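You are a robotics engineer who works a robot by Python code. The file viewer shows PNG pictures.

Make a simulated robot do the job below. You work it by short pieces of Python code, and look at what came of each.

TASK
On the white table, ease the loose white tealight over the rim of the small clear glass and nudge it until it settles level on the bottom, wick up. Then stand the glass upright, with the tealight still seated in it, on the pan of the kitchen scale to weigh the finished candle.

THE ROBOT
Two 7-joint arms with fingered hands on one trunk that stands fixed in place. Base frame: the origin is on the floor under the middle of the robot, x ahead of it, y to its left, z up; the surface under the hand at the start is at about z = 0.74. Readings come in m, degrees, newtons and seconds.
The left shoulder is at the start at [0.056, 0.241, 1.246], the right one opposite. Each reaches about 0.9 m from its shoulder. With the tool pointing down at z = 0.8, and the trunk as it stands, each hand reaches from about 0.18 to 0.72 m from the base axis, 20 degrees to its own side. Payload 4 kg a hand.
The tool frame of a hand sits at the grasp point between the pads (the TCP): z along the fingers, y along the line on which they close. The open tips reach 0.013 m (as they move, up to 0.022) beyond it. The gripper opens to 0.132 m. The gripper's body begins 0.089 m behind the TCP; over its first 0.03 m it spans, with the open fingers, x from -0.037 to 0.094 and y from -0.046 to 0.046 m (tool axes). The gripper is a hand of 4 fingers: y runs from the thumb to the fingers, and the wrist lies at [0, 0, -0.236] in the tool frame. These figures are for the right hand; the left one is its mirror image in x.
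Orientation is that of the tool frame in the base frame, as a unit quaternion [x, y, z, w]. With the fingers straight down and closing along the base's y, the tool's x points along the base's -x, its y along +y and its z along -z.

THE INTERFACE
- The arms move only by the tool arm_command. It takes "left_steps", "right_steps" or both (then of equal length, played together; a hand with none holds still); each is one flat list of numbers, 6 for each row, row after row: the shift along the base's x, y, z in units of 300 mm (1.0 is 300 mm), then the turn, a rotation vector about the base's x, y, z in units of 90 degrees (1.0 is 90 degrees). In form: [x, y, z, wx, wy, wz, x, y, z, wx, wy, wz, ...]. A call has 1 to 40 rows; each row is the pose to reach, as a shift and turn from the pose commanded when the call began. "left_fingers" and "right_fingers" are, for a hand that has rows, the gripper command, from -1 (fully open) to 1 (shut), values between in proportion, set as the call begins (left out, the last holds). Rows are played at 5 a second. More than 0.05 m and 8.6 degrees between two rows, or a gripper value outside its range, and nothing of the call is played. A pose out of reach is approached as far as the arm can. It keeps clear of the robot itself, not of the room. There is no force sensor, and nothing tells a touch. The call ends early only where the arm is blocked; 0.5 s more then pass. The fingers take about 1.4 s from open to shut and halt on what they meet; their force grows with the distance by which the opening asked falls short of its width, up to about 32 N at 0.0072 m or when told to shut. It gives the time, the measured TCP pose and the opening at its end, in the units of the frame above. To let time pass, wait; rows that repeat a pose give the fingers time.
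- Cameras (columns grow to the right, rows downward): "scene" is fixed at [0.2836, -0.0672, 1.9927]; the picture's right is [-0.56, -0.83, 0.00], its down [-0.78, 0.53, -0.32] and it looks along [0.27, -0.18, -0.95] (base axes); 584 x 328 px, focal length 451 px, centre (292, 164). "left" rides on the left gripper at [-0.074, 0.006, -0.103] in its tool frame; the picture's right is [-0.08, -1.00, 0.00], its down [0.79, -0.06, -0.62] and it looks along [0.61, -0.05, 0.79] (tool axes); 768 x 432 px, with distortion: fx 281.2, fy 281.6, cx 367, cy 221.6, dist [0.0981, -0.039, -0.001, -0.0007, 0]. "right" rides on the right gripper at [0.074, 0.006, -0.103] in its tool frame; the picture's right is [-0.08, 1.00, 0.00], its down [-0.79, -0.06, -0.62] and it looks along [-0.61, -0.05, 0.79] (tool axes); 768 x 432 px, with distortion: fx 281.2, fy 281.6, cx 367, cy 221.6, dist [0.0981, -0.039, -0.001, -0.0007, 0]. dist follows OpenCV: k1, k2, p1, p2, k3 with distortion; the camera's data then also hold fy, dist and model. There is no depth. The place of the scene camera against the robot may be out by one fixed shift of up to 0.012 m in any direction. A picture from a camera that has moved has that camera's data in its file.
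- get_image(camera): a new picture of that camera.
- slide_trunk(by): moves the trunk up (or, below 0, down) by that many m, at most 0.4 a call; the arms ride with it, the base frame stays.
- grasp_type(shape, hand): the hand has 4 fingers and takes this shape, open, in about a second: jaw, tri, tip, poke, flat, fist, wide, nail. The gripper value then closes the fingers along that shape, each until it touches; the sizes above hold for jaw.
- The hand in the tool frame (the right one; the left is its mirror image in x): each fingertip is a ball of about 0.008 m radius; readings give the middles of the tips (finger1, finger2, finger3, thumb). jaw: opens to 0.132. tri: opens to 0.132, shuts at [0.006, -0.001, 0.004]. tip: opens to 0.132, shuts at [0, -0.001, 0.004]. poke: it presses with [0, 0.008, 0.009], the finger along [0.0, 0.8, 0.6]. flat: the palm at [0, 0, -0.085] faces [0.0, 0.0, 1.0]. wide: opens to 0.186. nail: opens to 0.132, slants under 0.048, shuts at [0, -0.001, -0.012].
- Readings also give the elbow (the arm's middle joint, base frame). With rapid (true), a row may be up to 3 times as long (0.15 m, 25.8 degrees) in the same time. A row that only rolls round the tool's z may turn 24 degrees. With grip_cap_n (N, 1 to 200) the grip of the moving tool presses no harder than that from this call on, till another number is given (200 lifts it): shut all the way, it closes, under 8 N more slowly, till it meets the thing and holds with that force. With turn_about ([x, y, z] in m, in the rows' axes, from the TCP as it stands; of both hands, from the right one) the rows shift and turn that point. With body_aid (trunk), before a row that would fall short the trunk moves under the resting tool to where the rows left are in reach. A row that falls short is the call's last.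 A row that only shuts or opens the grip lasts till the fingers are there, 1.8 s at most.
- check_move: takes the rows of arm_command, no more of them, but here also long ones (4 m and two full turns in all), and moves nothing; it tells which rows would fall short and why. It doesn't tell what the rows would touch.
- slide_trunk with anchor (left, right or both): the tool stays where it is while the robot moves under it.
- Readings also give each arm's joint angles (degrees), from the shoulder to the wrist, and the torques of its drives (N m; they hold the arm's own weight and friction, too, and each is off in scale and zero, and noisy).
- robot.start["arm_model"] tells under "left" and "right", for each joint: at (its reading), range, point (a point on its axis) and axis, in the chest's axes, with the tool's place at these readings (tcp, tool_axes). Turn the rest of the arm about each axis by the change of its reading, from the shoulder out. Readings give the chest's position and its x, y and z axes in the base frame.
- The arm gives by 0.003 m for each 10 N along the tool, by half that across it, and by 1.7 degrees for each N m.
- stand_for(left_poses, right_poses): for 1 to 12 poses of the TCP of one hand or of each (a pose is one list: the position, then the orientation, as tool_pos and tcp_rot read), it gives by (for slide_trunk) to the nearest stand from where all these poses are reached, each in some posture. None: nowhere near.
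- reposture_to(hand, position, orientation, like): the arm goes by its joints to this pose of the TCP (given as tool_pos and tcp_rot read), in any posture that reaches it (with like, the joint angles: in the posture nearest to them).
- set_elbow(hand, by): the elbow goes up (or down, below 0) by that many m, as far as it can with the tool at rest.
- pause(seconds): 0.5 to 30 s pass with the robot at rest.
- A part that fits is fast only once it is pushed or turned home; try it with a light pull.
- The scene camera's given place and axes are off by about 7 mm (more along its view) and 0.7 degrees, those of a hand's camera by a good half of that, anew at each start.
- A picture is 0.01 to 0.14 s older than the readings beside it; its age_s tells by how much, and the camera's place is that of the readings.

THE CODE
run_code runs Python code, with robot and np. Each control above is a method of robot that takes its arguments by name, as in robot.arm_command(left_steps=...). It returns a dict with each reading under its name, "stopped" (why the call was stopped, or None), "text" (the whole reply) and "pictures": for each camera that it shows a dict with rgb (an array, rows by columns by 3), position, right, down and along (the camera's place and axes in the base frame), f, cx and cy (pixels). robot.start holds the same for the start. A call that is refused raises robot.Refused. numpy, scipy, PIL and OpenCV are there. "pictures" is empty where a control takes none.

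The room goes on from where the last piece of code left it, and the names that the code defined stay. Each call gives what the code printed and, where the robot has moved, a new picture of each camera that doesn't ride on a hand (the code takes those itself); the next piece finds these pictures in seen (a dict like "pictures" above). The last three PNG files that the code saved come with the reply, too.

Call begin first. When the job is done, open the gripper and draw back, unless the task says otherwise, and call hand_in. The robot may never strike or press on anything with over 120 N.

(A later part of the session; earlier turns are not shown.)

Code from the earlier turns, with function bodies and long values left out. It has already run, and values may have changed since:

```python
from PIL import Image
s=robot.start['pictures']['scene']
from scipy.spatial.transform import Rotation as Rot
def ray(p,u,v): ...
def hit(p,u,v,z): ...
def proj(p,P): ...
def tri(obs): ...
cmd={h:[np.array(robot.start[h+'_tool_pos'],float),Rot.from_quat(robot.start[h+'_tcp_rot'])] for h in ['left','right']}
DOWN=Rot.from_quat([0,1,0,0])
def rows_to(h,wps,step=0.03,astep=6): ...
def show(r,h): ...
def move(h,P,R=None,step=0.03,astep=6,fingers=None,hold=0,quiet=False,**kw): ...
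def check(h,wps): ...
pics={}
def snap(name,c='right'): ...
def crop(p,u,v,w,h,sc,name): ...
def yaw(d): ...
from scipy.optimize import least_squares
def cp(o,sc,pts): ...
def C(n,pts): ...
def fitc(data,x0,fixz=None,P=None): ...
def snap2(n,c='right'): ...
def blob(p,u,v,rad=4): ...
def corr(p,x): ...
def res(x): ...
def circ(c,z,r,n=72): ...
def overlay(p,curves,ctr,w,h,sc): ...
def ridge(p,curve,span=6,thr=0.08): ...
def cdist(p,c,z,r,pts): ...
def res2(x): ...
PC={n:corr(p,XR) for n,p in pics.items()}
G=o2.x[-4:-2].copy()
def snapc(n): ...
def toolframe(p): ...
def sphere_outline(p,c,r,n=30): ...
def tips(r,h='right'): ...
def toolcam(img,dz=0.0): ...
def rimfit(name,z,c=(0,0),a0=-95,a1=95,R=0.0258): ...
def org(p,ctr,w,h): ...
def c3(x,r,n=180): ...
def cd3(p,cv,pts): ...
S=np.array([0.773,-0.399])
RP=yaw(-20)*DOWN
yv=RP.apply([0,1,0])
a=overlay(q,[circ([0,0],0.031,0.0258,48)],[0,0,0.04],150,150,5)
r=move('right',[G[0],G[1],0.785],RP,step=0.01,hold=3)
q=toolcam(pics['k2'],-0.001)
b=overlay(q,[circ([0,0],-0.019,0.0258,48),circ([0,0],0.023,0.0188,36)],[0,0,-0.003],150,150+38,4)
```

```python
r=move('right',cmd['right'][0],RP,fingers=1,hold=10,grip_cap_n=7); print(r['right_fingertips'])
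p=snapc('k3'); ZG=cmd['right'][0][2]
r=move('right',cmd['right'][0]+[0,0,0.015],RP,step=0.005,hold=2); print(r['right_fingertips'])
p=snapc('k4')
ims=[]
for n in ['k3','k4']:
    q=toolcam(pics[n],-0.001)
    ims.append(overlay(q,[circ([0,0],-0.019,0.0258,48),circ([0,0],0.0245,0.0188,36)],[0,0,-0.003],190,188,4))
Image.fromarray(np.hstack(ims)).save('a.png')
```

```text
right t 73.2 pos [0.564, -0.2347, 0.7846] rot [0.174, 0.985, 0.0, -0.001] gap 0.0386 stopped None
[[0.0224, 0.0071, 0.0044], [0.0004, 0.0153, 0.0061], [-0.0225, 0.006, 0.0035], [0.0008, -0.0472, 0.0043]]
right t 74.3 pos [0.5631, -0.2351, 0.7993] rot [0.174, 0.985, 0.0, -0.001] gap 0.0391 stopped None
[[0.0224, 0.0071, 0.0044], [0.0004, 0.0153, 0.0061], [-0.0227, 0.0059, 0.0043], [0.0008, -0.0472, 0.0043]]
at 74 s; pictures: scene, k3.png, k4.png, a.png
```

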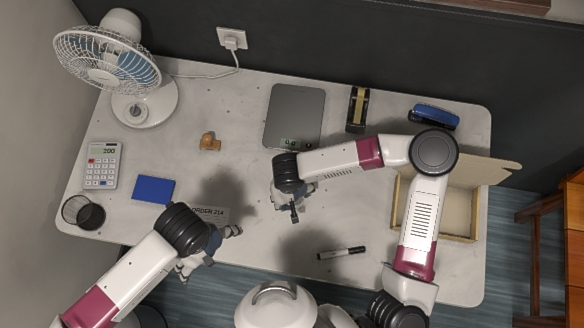

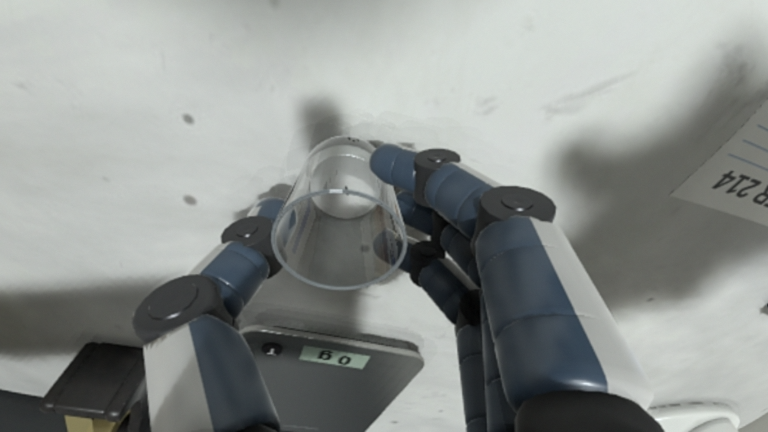

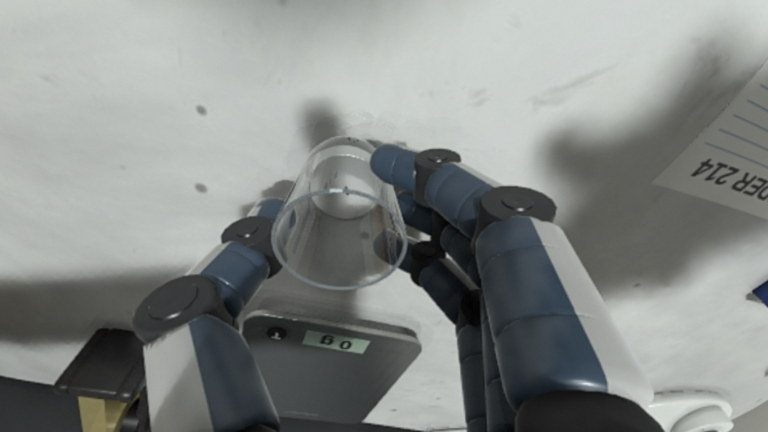

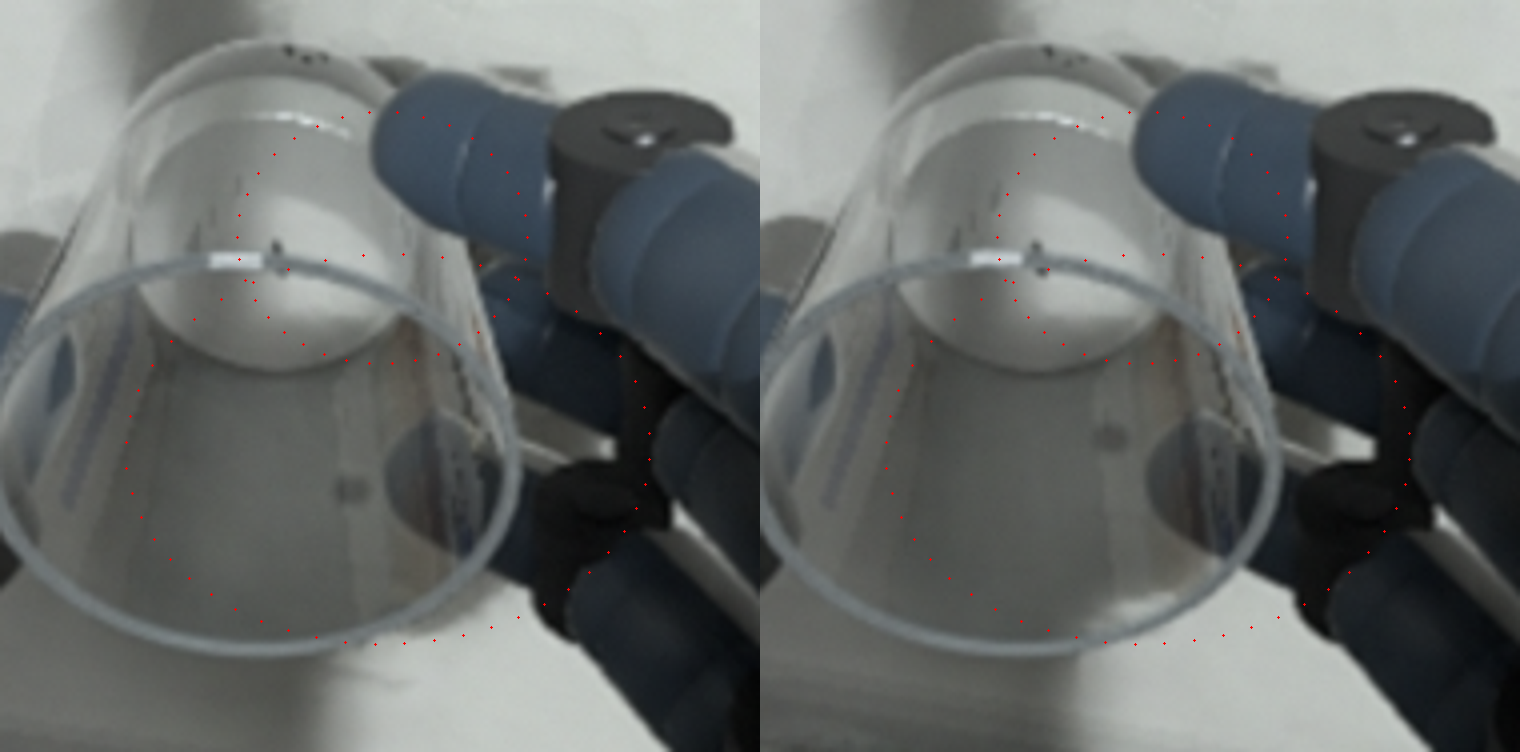

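```python
q=toolcam(pics['k4'],-0.001); ok=org(q,[0,0,-0.003],190,188)
rp=np.array(cp(ok,4,[(-6,440),(30,345),(120,285),(235,259),(360,281),(460,350),(513,460),(475,565),(370,632),(250,651),(120,625),(25,550)]))
tpk=np.array(cp(ok,4,[(135,245),(160,160),(215,127),(280,116),(340,128),(170,328),(225,361),(285,371),(350,358),(400,322)]))
f1=least_squares(lambda x:cd3(q,c3(x,0.0258),rp),[0,-0.014,-0.019,0,0],x_scale=[.001]*3+[.02]*2); print('rim',np.round(f1.x[:3],4),np.degrees(f1.x[3:]),np.abs(f1.fun).mean())
f2=least_squares(lambda x:cd3(q,c3(np.r_[x,0,0],0.0188),tpk),[0,-0.014,0.024],x_scale=[.001]*3); print('tea',np.round(f2.x[:3],4),np.abs(f2.fun).mean())
off=RP.apply([f1.x[0],f1.x[1],0])
p0=cmd['right'][0].copy()
move('right',[p0[0],p0[1],0.855],RP,step=0.012)
tgt=np.array([S[0]-off[0],S[1]-off[1],0.855]); print(tgt)
r=move('right',tgt,RP,step=0.015,hold=2); print(r['right_fingertips'],r['right_elbow'],r['chest position'])
p=snapc('k5')
```

```text
rim [-0.0002 -0.0133 -0.0184] [ 1.54588318 -1.24328286] 0.4478598523231348
tea [ 0.002  -0.0129  0.0218] 0.3323421872614624
right t 75.7 pos [0.5629, -0.2374, 0.8552] rot [0.174, 0.985, -0.001, 0.0] gap 0.0386 stopped None
[ 0.77733624 -0.38638654  0.855     ]
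right t 79.8 pos [0.7771, -0.3866, 0.8526] rot [0.173, 0.985, 0.001, -0.001] gap 0.0388 stopped None
[[0.0235, 0.0072, 0.0056], [0.0002, 0.0152, 0.0047], [-0.0227, 0.0059, 0.0043], [0.0008, -0.0472, 0.0043]] [0.4621, -0.4206, 1.1047] [0.1593, -0.0007, 1.0392]
at 80 s; pictures: scene, k5.png
```

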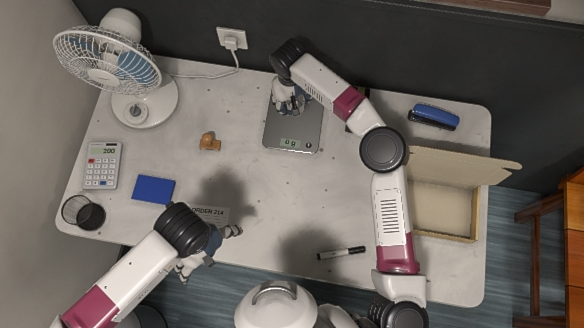

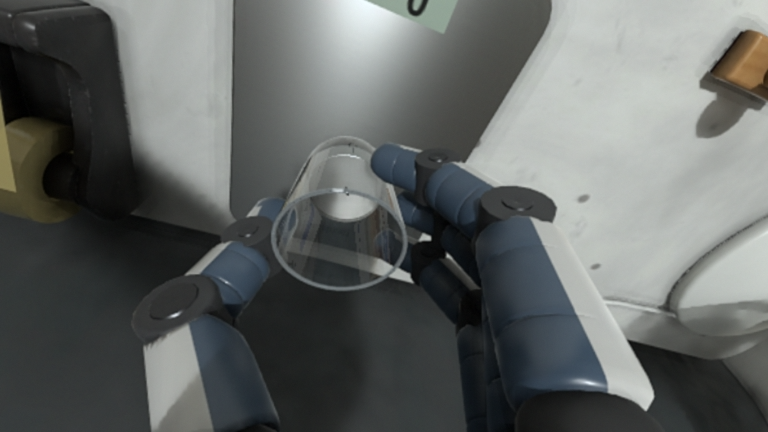

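```python
print(tri([(PC['k5'],444.5,32.5),(PC['v7'],340+584/5-.5,220+231/5-.5),(PC['k4'],364,355),(PC['v3'],330.5,263),(PC['k2'],363,369.5)]))
print('left edge',hit(PC['k5'],234,30,0.758),hit(PC['k5'],231,200,0.758),'right edge',hit(PC['k5'],547,30,0.758),hit(PC['k5'],470,155,0.758))
r=move('right',[tgt[0],tgt[1],0.811],RP,step=0.008,hold=2)
p=snapc('k6')
def disp(name):
    sp=robot.get_image(camera='scene')['pictures']['scene']; pics[name]=sp
    return np.array(Image.fromarray(sp['rgb']).crop((274,132,314,156)).resize((400,240),Image.BICUBIC))
d=[disp('d0')]
Image.fromarray(d[0]).save('a.png')
```

```text
(array([ 0.74079445, -0.3250422 ,  0.75981832]), [array([-3., -1.]), array([1.7, 0.4]), array([-1.4, -0.2]), array([1.3, 0.2]), array([ 0.3, -0.1])])
left edge [ 0.69100688 -0.43150147  0.758     ] [ 0.77916551 -0.51408598  0.758     ] right edge [ 0.76667599 -0.27160767  0.758     ] [ 0.82300614 -0.32567242  0.758     ]
right t 81.8 pos [0.7781, -0.3866, 0.8106] rot [0.173, 0.985, 0.0, 0.0] gap 0.0388 stopped None
at 82 s; pictures: scene, k6.png, a.png
```

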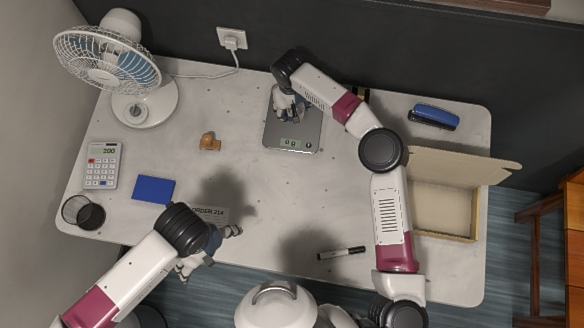

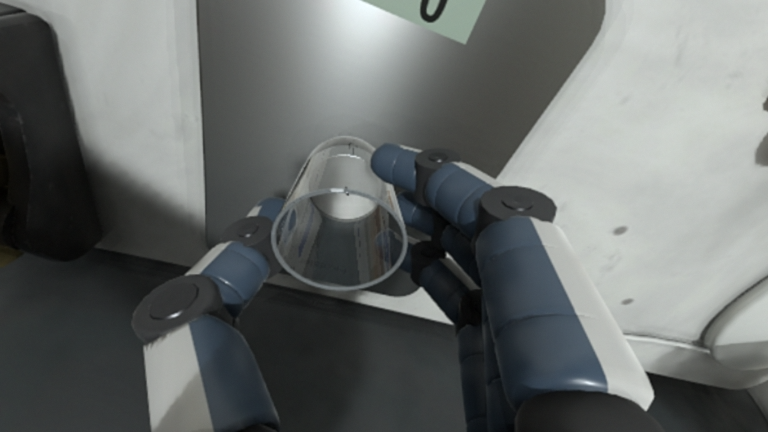

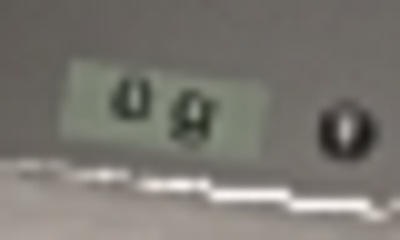

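```python
def dpatch(n): return pics[n]['rgb'][139:149,281:299].astype(float).mean(2)
base=dpatch('d0'); d=[]
for i,z in enumerate(np.arange(0.809,0.8025,-0.001)):
    r=move('right',[tgt[0],tgt[1],z],RP,step=0.002,hold=2,quiet=True)
    n='d%d'%(i+1); d.append(disp(n)); a=dpatch(n)
    df=np.abs((a-a.mean())-(base-base.mean()))
    print(round(z,4),r['right_tool_pos'],r['right_finger_gap'],round(df.mean(),2),round(df.max(),1),r['right_joint torques'][:4])
    if df.max()>35: break
Image.fromarray(np.hstack(d[-4:])).save('a.png'); p=snapc('k7')
```

```text
0.809 [0.7783, -0.3859, 0.8083] 0.0388 0.86 3.2 [19.72, -1.8, 5.69, -3.5]
0.808 [0.7782, -0.3858, 0.8079] 0.0388 0.87 3.0 [19.49, -2.14, 5.81, -3.62]
0.807 [0.7786, -0.3865, 0.8053] 0.0388 0.9 3.1 [19.51, -2.12, 5.85, -3.48]
0.806 [0.7787, -0.3865, 0.805] 0.0388 0.95 3.6 [19.3, -2.28, 5.84, -3.67]
0.805 [0.7783, -0.3876, 0.8045] 0.0388 0.95 3.9 [19.44, -1.8, 5.76, -3.76]
0.804 [0.7775, -0.3878, 0.8025] 0.0388 1.03 3.2 [19.52, -2.23, 5.8, -3.55]
0.803 [0.7781, -0.3873, 0.8019] 0.0388 16.01 88.9 [18.57, -2.38, 5.56, -3.59]
at 87 s; pictures: scene, a.png, k7.png
```

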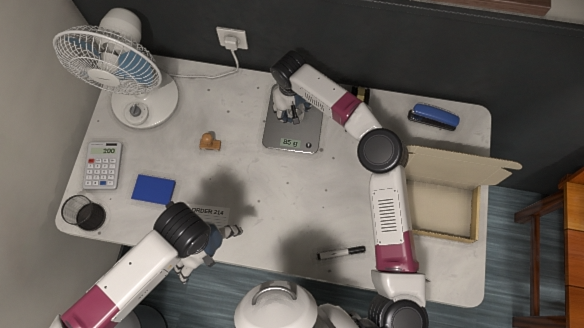

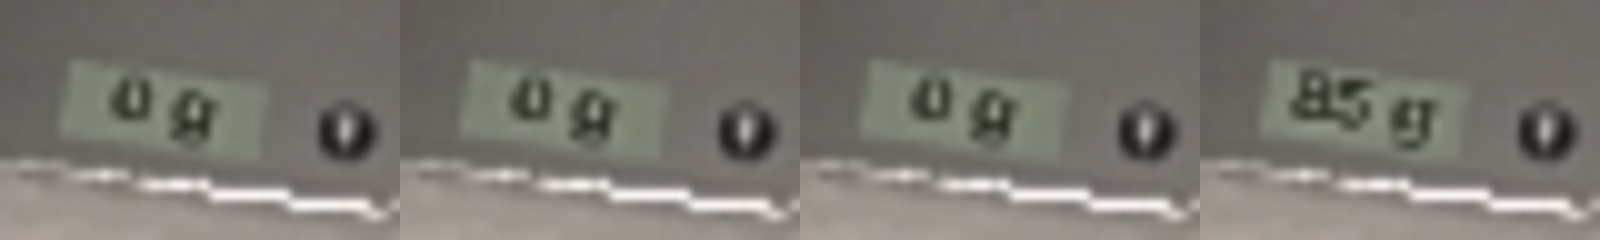

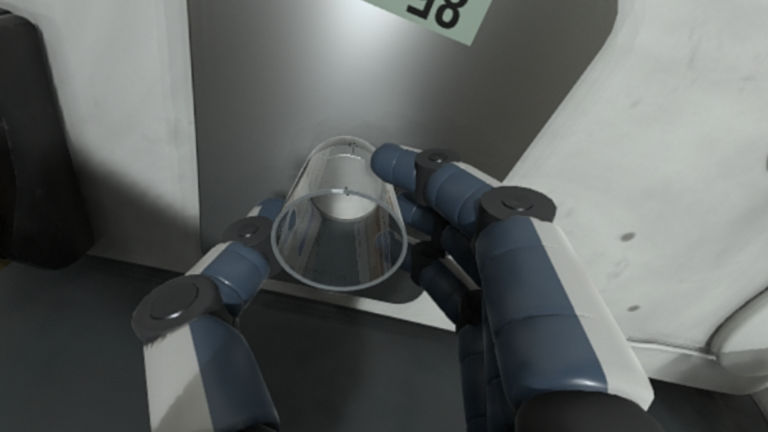

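```python
r=move('right',cmd['right'][0],RP,fingers=-0.5,hold=8); print(r['right_fingertips'])
p=snapc('k8')
Image.fromarray(disp('d9')).save('a.png')
```

```text
right t 89.6 pos [0.778, -0.3873, 0.8018] rot [0.173, 0.985, 0.0, 0.0] gap 0.0997 stopped None
[[0.0234, 0.0574, 0.0055], [0.0005, 0.059, 0.0052], [-0.0221, 0.0572, 0.0044], [0.0002, -0.0588, 0.0021]]
at 90 s; pictures: scene, k8.png, a.png
```

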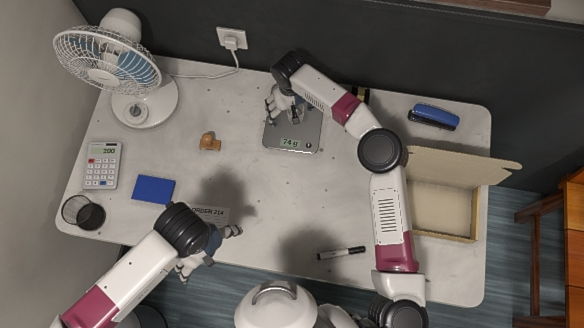

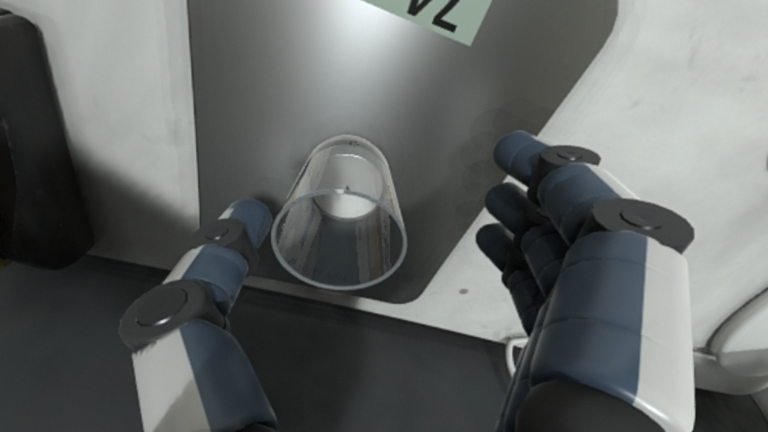

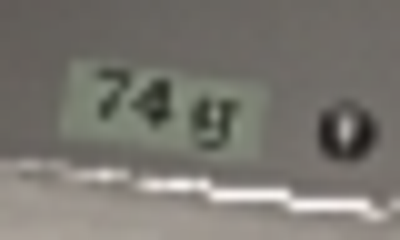

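```python
p0=cmd['right'][0]-yv*0.008
move('right',p0,RP,step=0.004)
move('right',[p0[0],p0[1],0.885],RP,step=0.012)
RV=yaw(-35)*Rot.from_euler('y',-25,degrees=True)*DOWN
check('right',[([0.69,-0.34,0.885],RP),([0.69,-0.34,0.885],RV),([0.70,-0.345,0.835],RV)])
move('right',[0.69,-0.34,0.885],RP,step=0.02,fingers=-1)
move('right',[0.69,-0.34,0.885],RV)
r=move('right',[0.70,-0.345,0.835],RV,step=0.012,hold=2); print(r['right_elbow'])
p=snapc('f1')
im=overlay(p,[],[*S,0.785],170,170,5); Image.fromarray(im).save('a.png'); Image.fromarray(im[::-1,::-1]).save('b.png'); print(org(p,[*S,0.785],170,170))
```

```text
right t 90.4 pos [0.7756, -0.3958, 0.8019] rot [0.173, 0.985, 0.0, 0.0] gap 0.0997 stopped None
right t 92.3 pos [0.7747, -0.3946, 0.884] rot [0.173, 0.985, 0.0, -0.001] gap 0.1 stopped None
every row is in reach
right fingertips at the last pose, as now bent (base frame): [[0.718, -0.288, 0.819], [0.736, -0.299, 0.829], [0.752, -0.312, 0.839], [0.668, -0.395, 0.831]]
right t 94.0 pos [0.6894, -0.3392, 0.8825] rot [0.174, 0.985, -0.001, 0.0] gap 0.1316 stopped None
right t 95.5 pos [0.6899, -0.341, 0.8832] rot [0.295, 0.93, -0.065, 0.208] gap 0.1316 stopped None
right t 97.3 pos [0.7015, -0.3461, 0.8337] rot [0.294, 0.931, -0.065, 0.206] gap 0.1316 stopped None
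[0.3881, -0.4921, 1.1354]
(288, 130)
at 97 s; pictures: scene, f1.png, a.png, b.png
```

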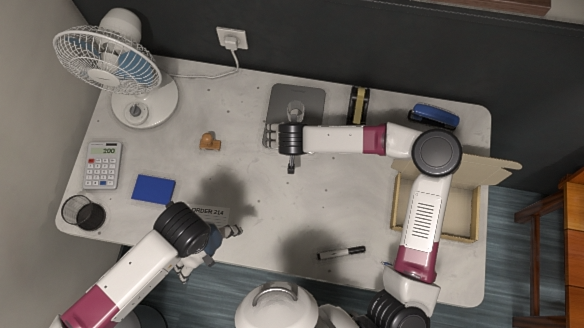

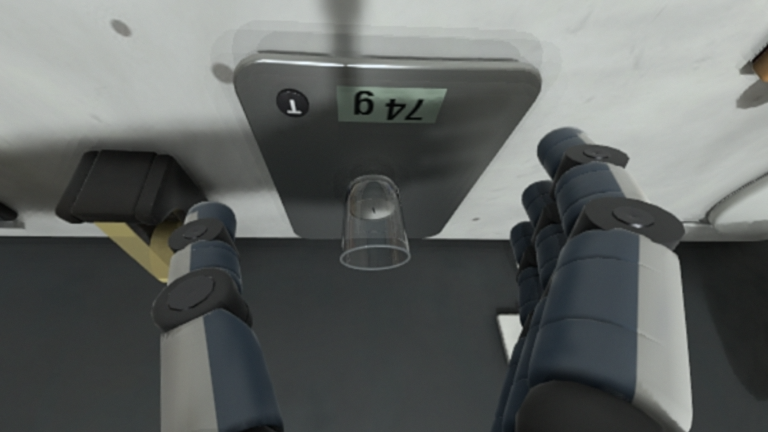

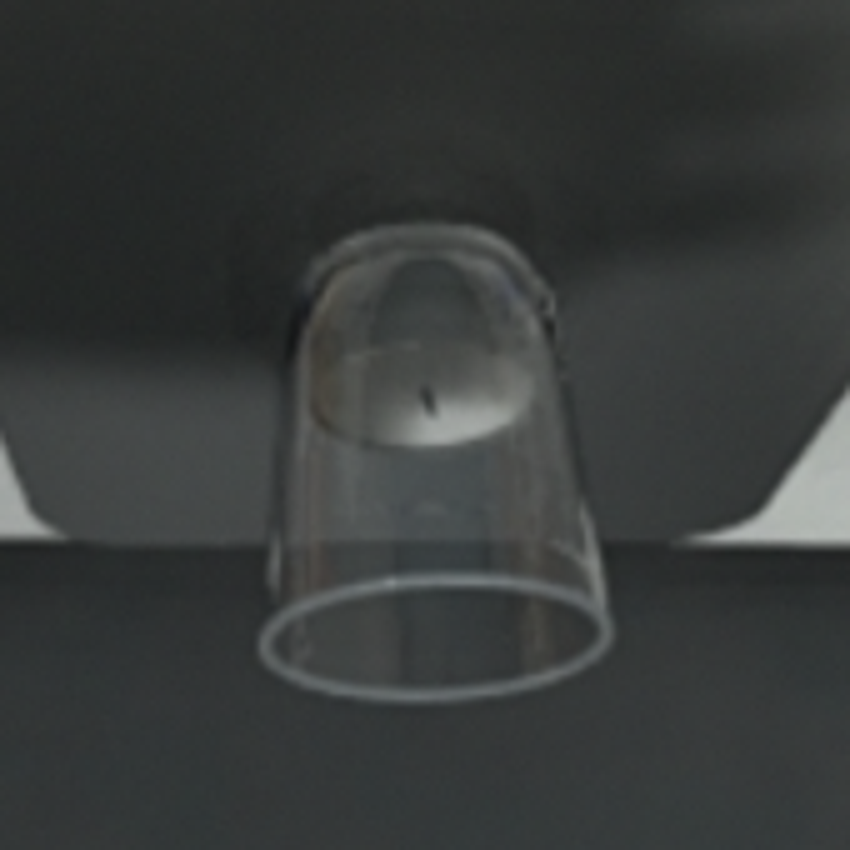

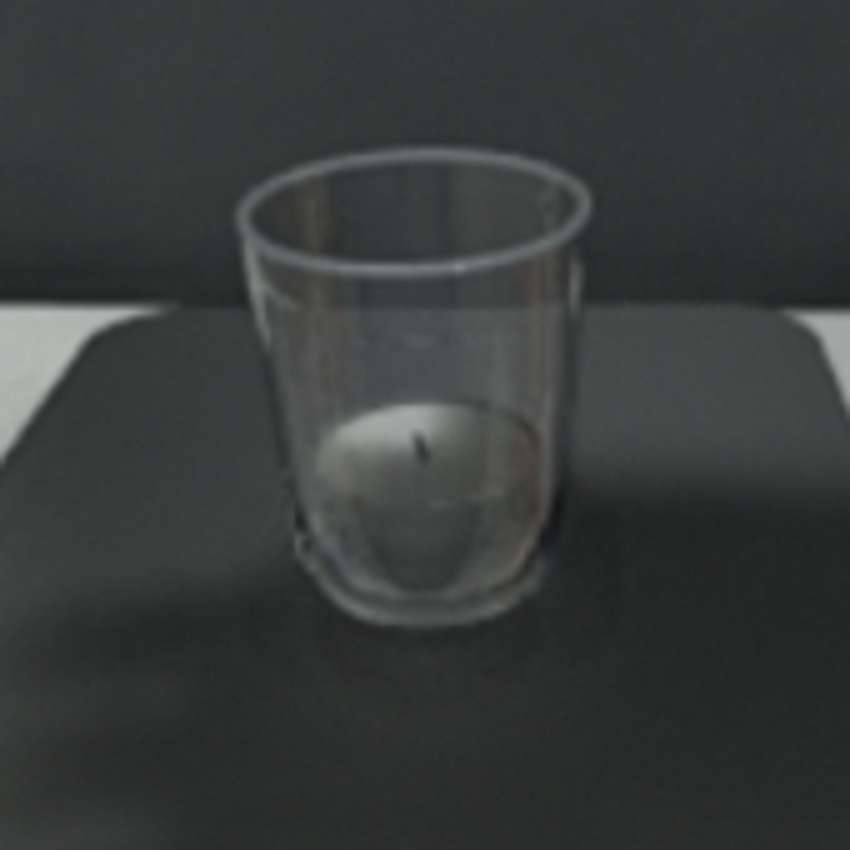

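```python
of=(288,130)
rp=np.array(cp(of,5,[(264,645),(300,680),(420,697),(540,678),(608,630),(560,594),(450,579),(330,596)]))
tq=np.array(cp(of,5,[(311,400),(340,432),(410,447),(490,431),(534,388),(500,357),(390,346),(348,355)]))
f1=least_squares(lambda x:cd3(PC['f1'],c3(x,0.0258),rp),[*S,0.822,0,0],x_scale=[.001]*3+[.02]*2); print('rim',np.round(f1.x[:3],4),np.degrees(f1.x[3:]))
f2=least_squares(lambda x:cd3(PC['f1'],c3(x,0.0188),tq),[*S,0.78,0,0],x_scale=[.001]*3+[.02]*2); print('tea',np.round(f2.x[:3],4),np.degrees(f2.x[3:]))
move('right',[0.66,-0.33,0.90],RV,step=0.02)
r=move('right',[0.52,-0.30,0.93],RP,step=0.025,hold=2)
robot.pause(seconds=2)
snapc('f2')
sp=robot.get_image(camera='scene')['pictures']['scene']
Image.fromarray(np.vstack([s['rgb'],sp['rgb']])).resize((1168,1312),Image.BICUBIC).save('a.png')
```

```text
rim [ 0.7726 -0.4004  0.8216] [0.12012974 0.08123903]
tea [ 0.7763 -0.4034  0.7762] [2.21634434 0.92410985]
right t 99.4 pos [0.661, -0.329, 0.8963] rot [0.294, 0.931, -0.065, 0.208] gap 0.1316 stopped None
right t 102.0 pos [0.5203, -0.2994, 0.9276] rot [0.175, 0.985, 0.001, 0.001] gap 0.1316 stopped None
at 104 s; pictures: scene, f2.png, a.png
```

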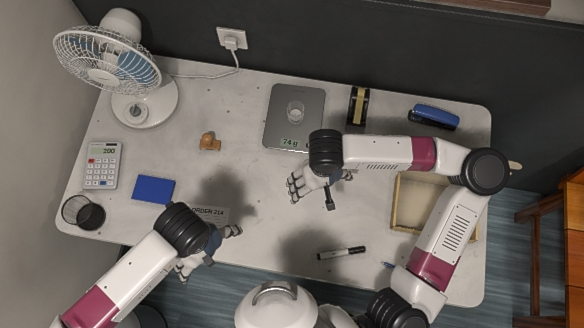

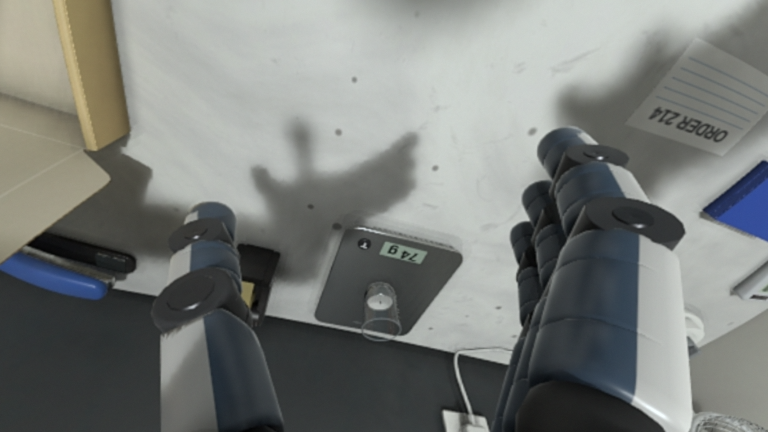

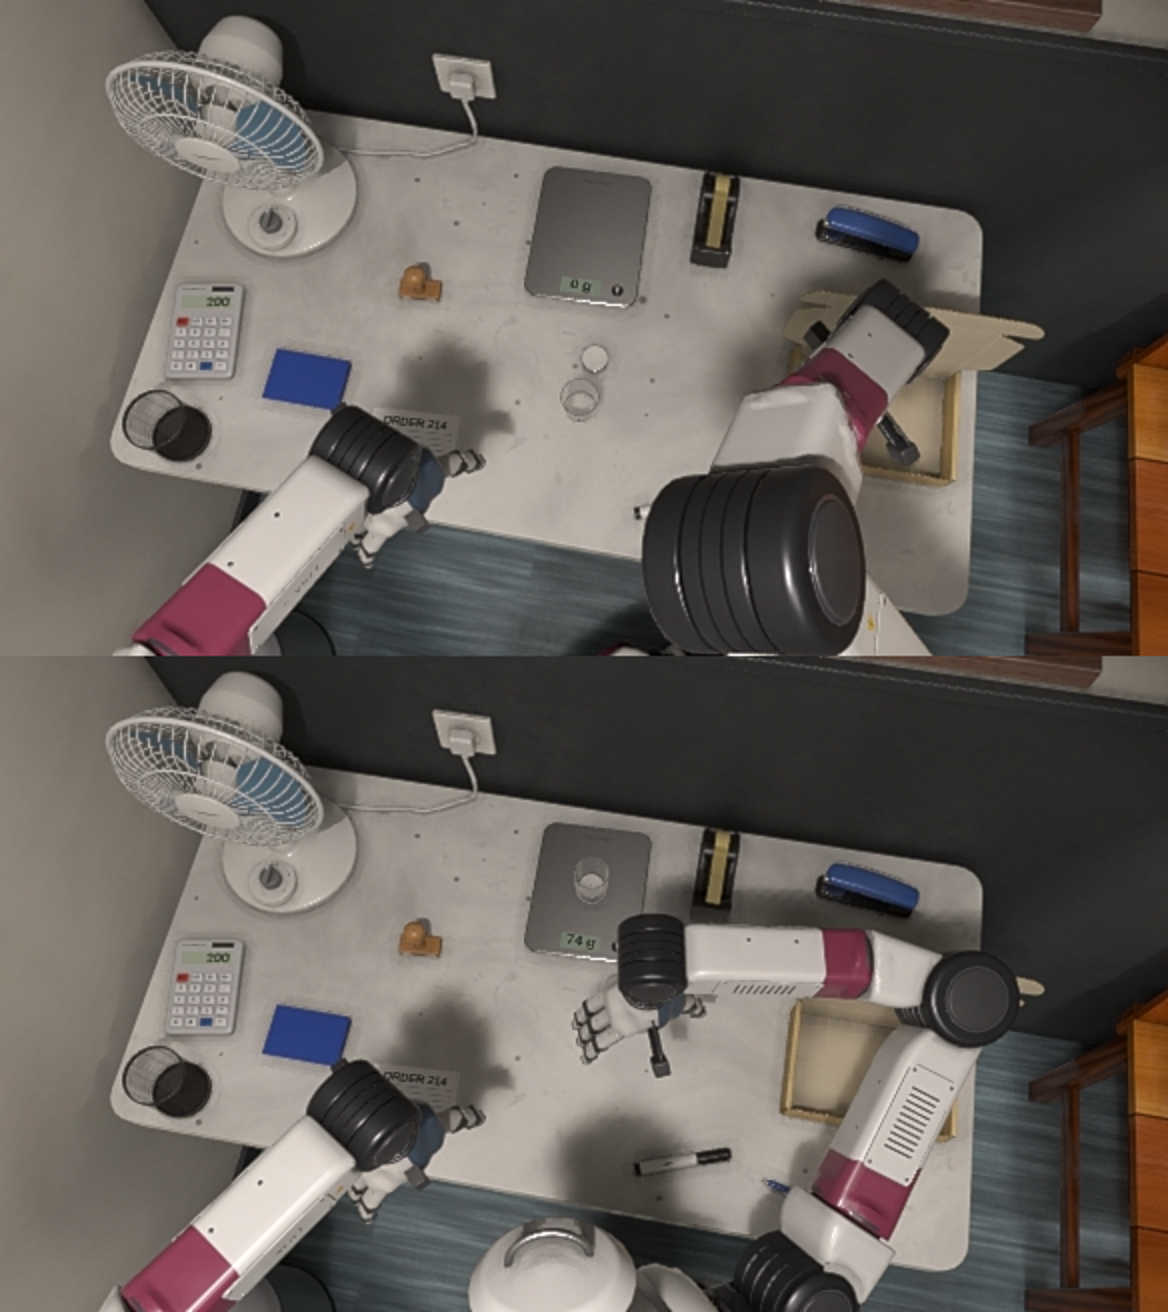

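Request:
hand_in()

```text
Handed in.
```

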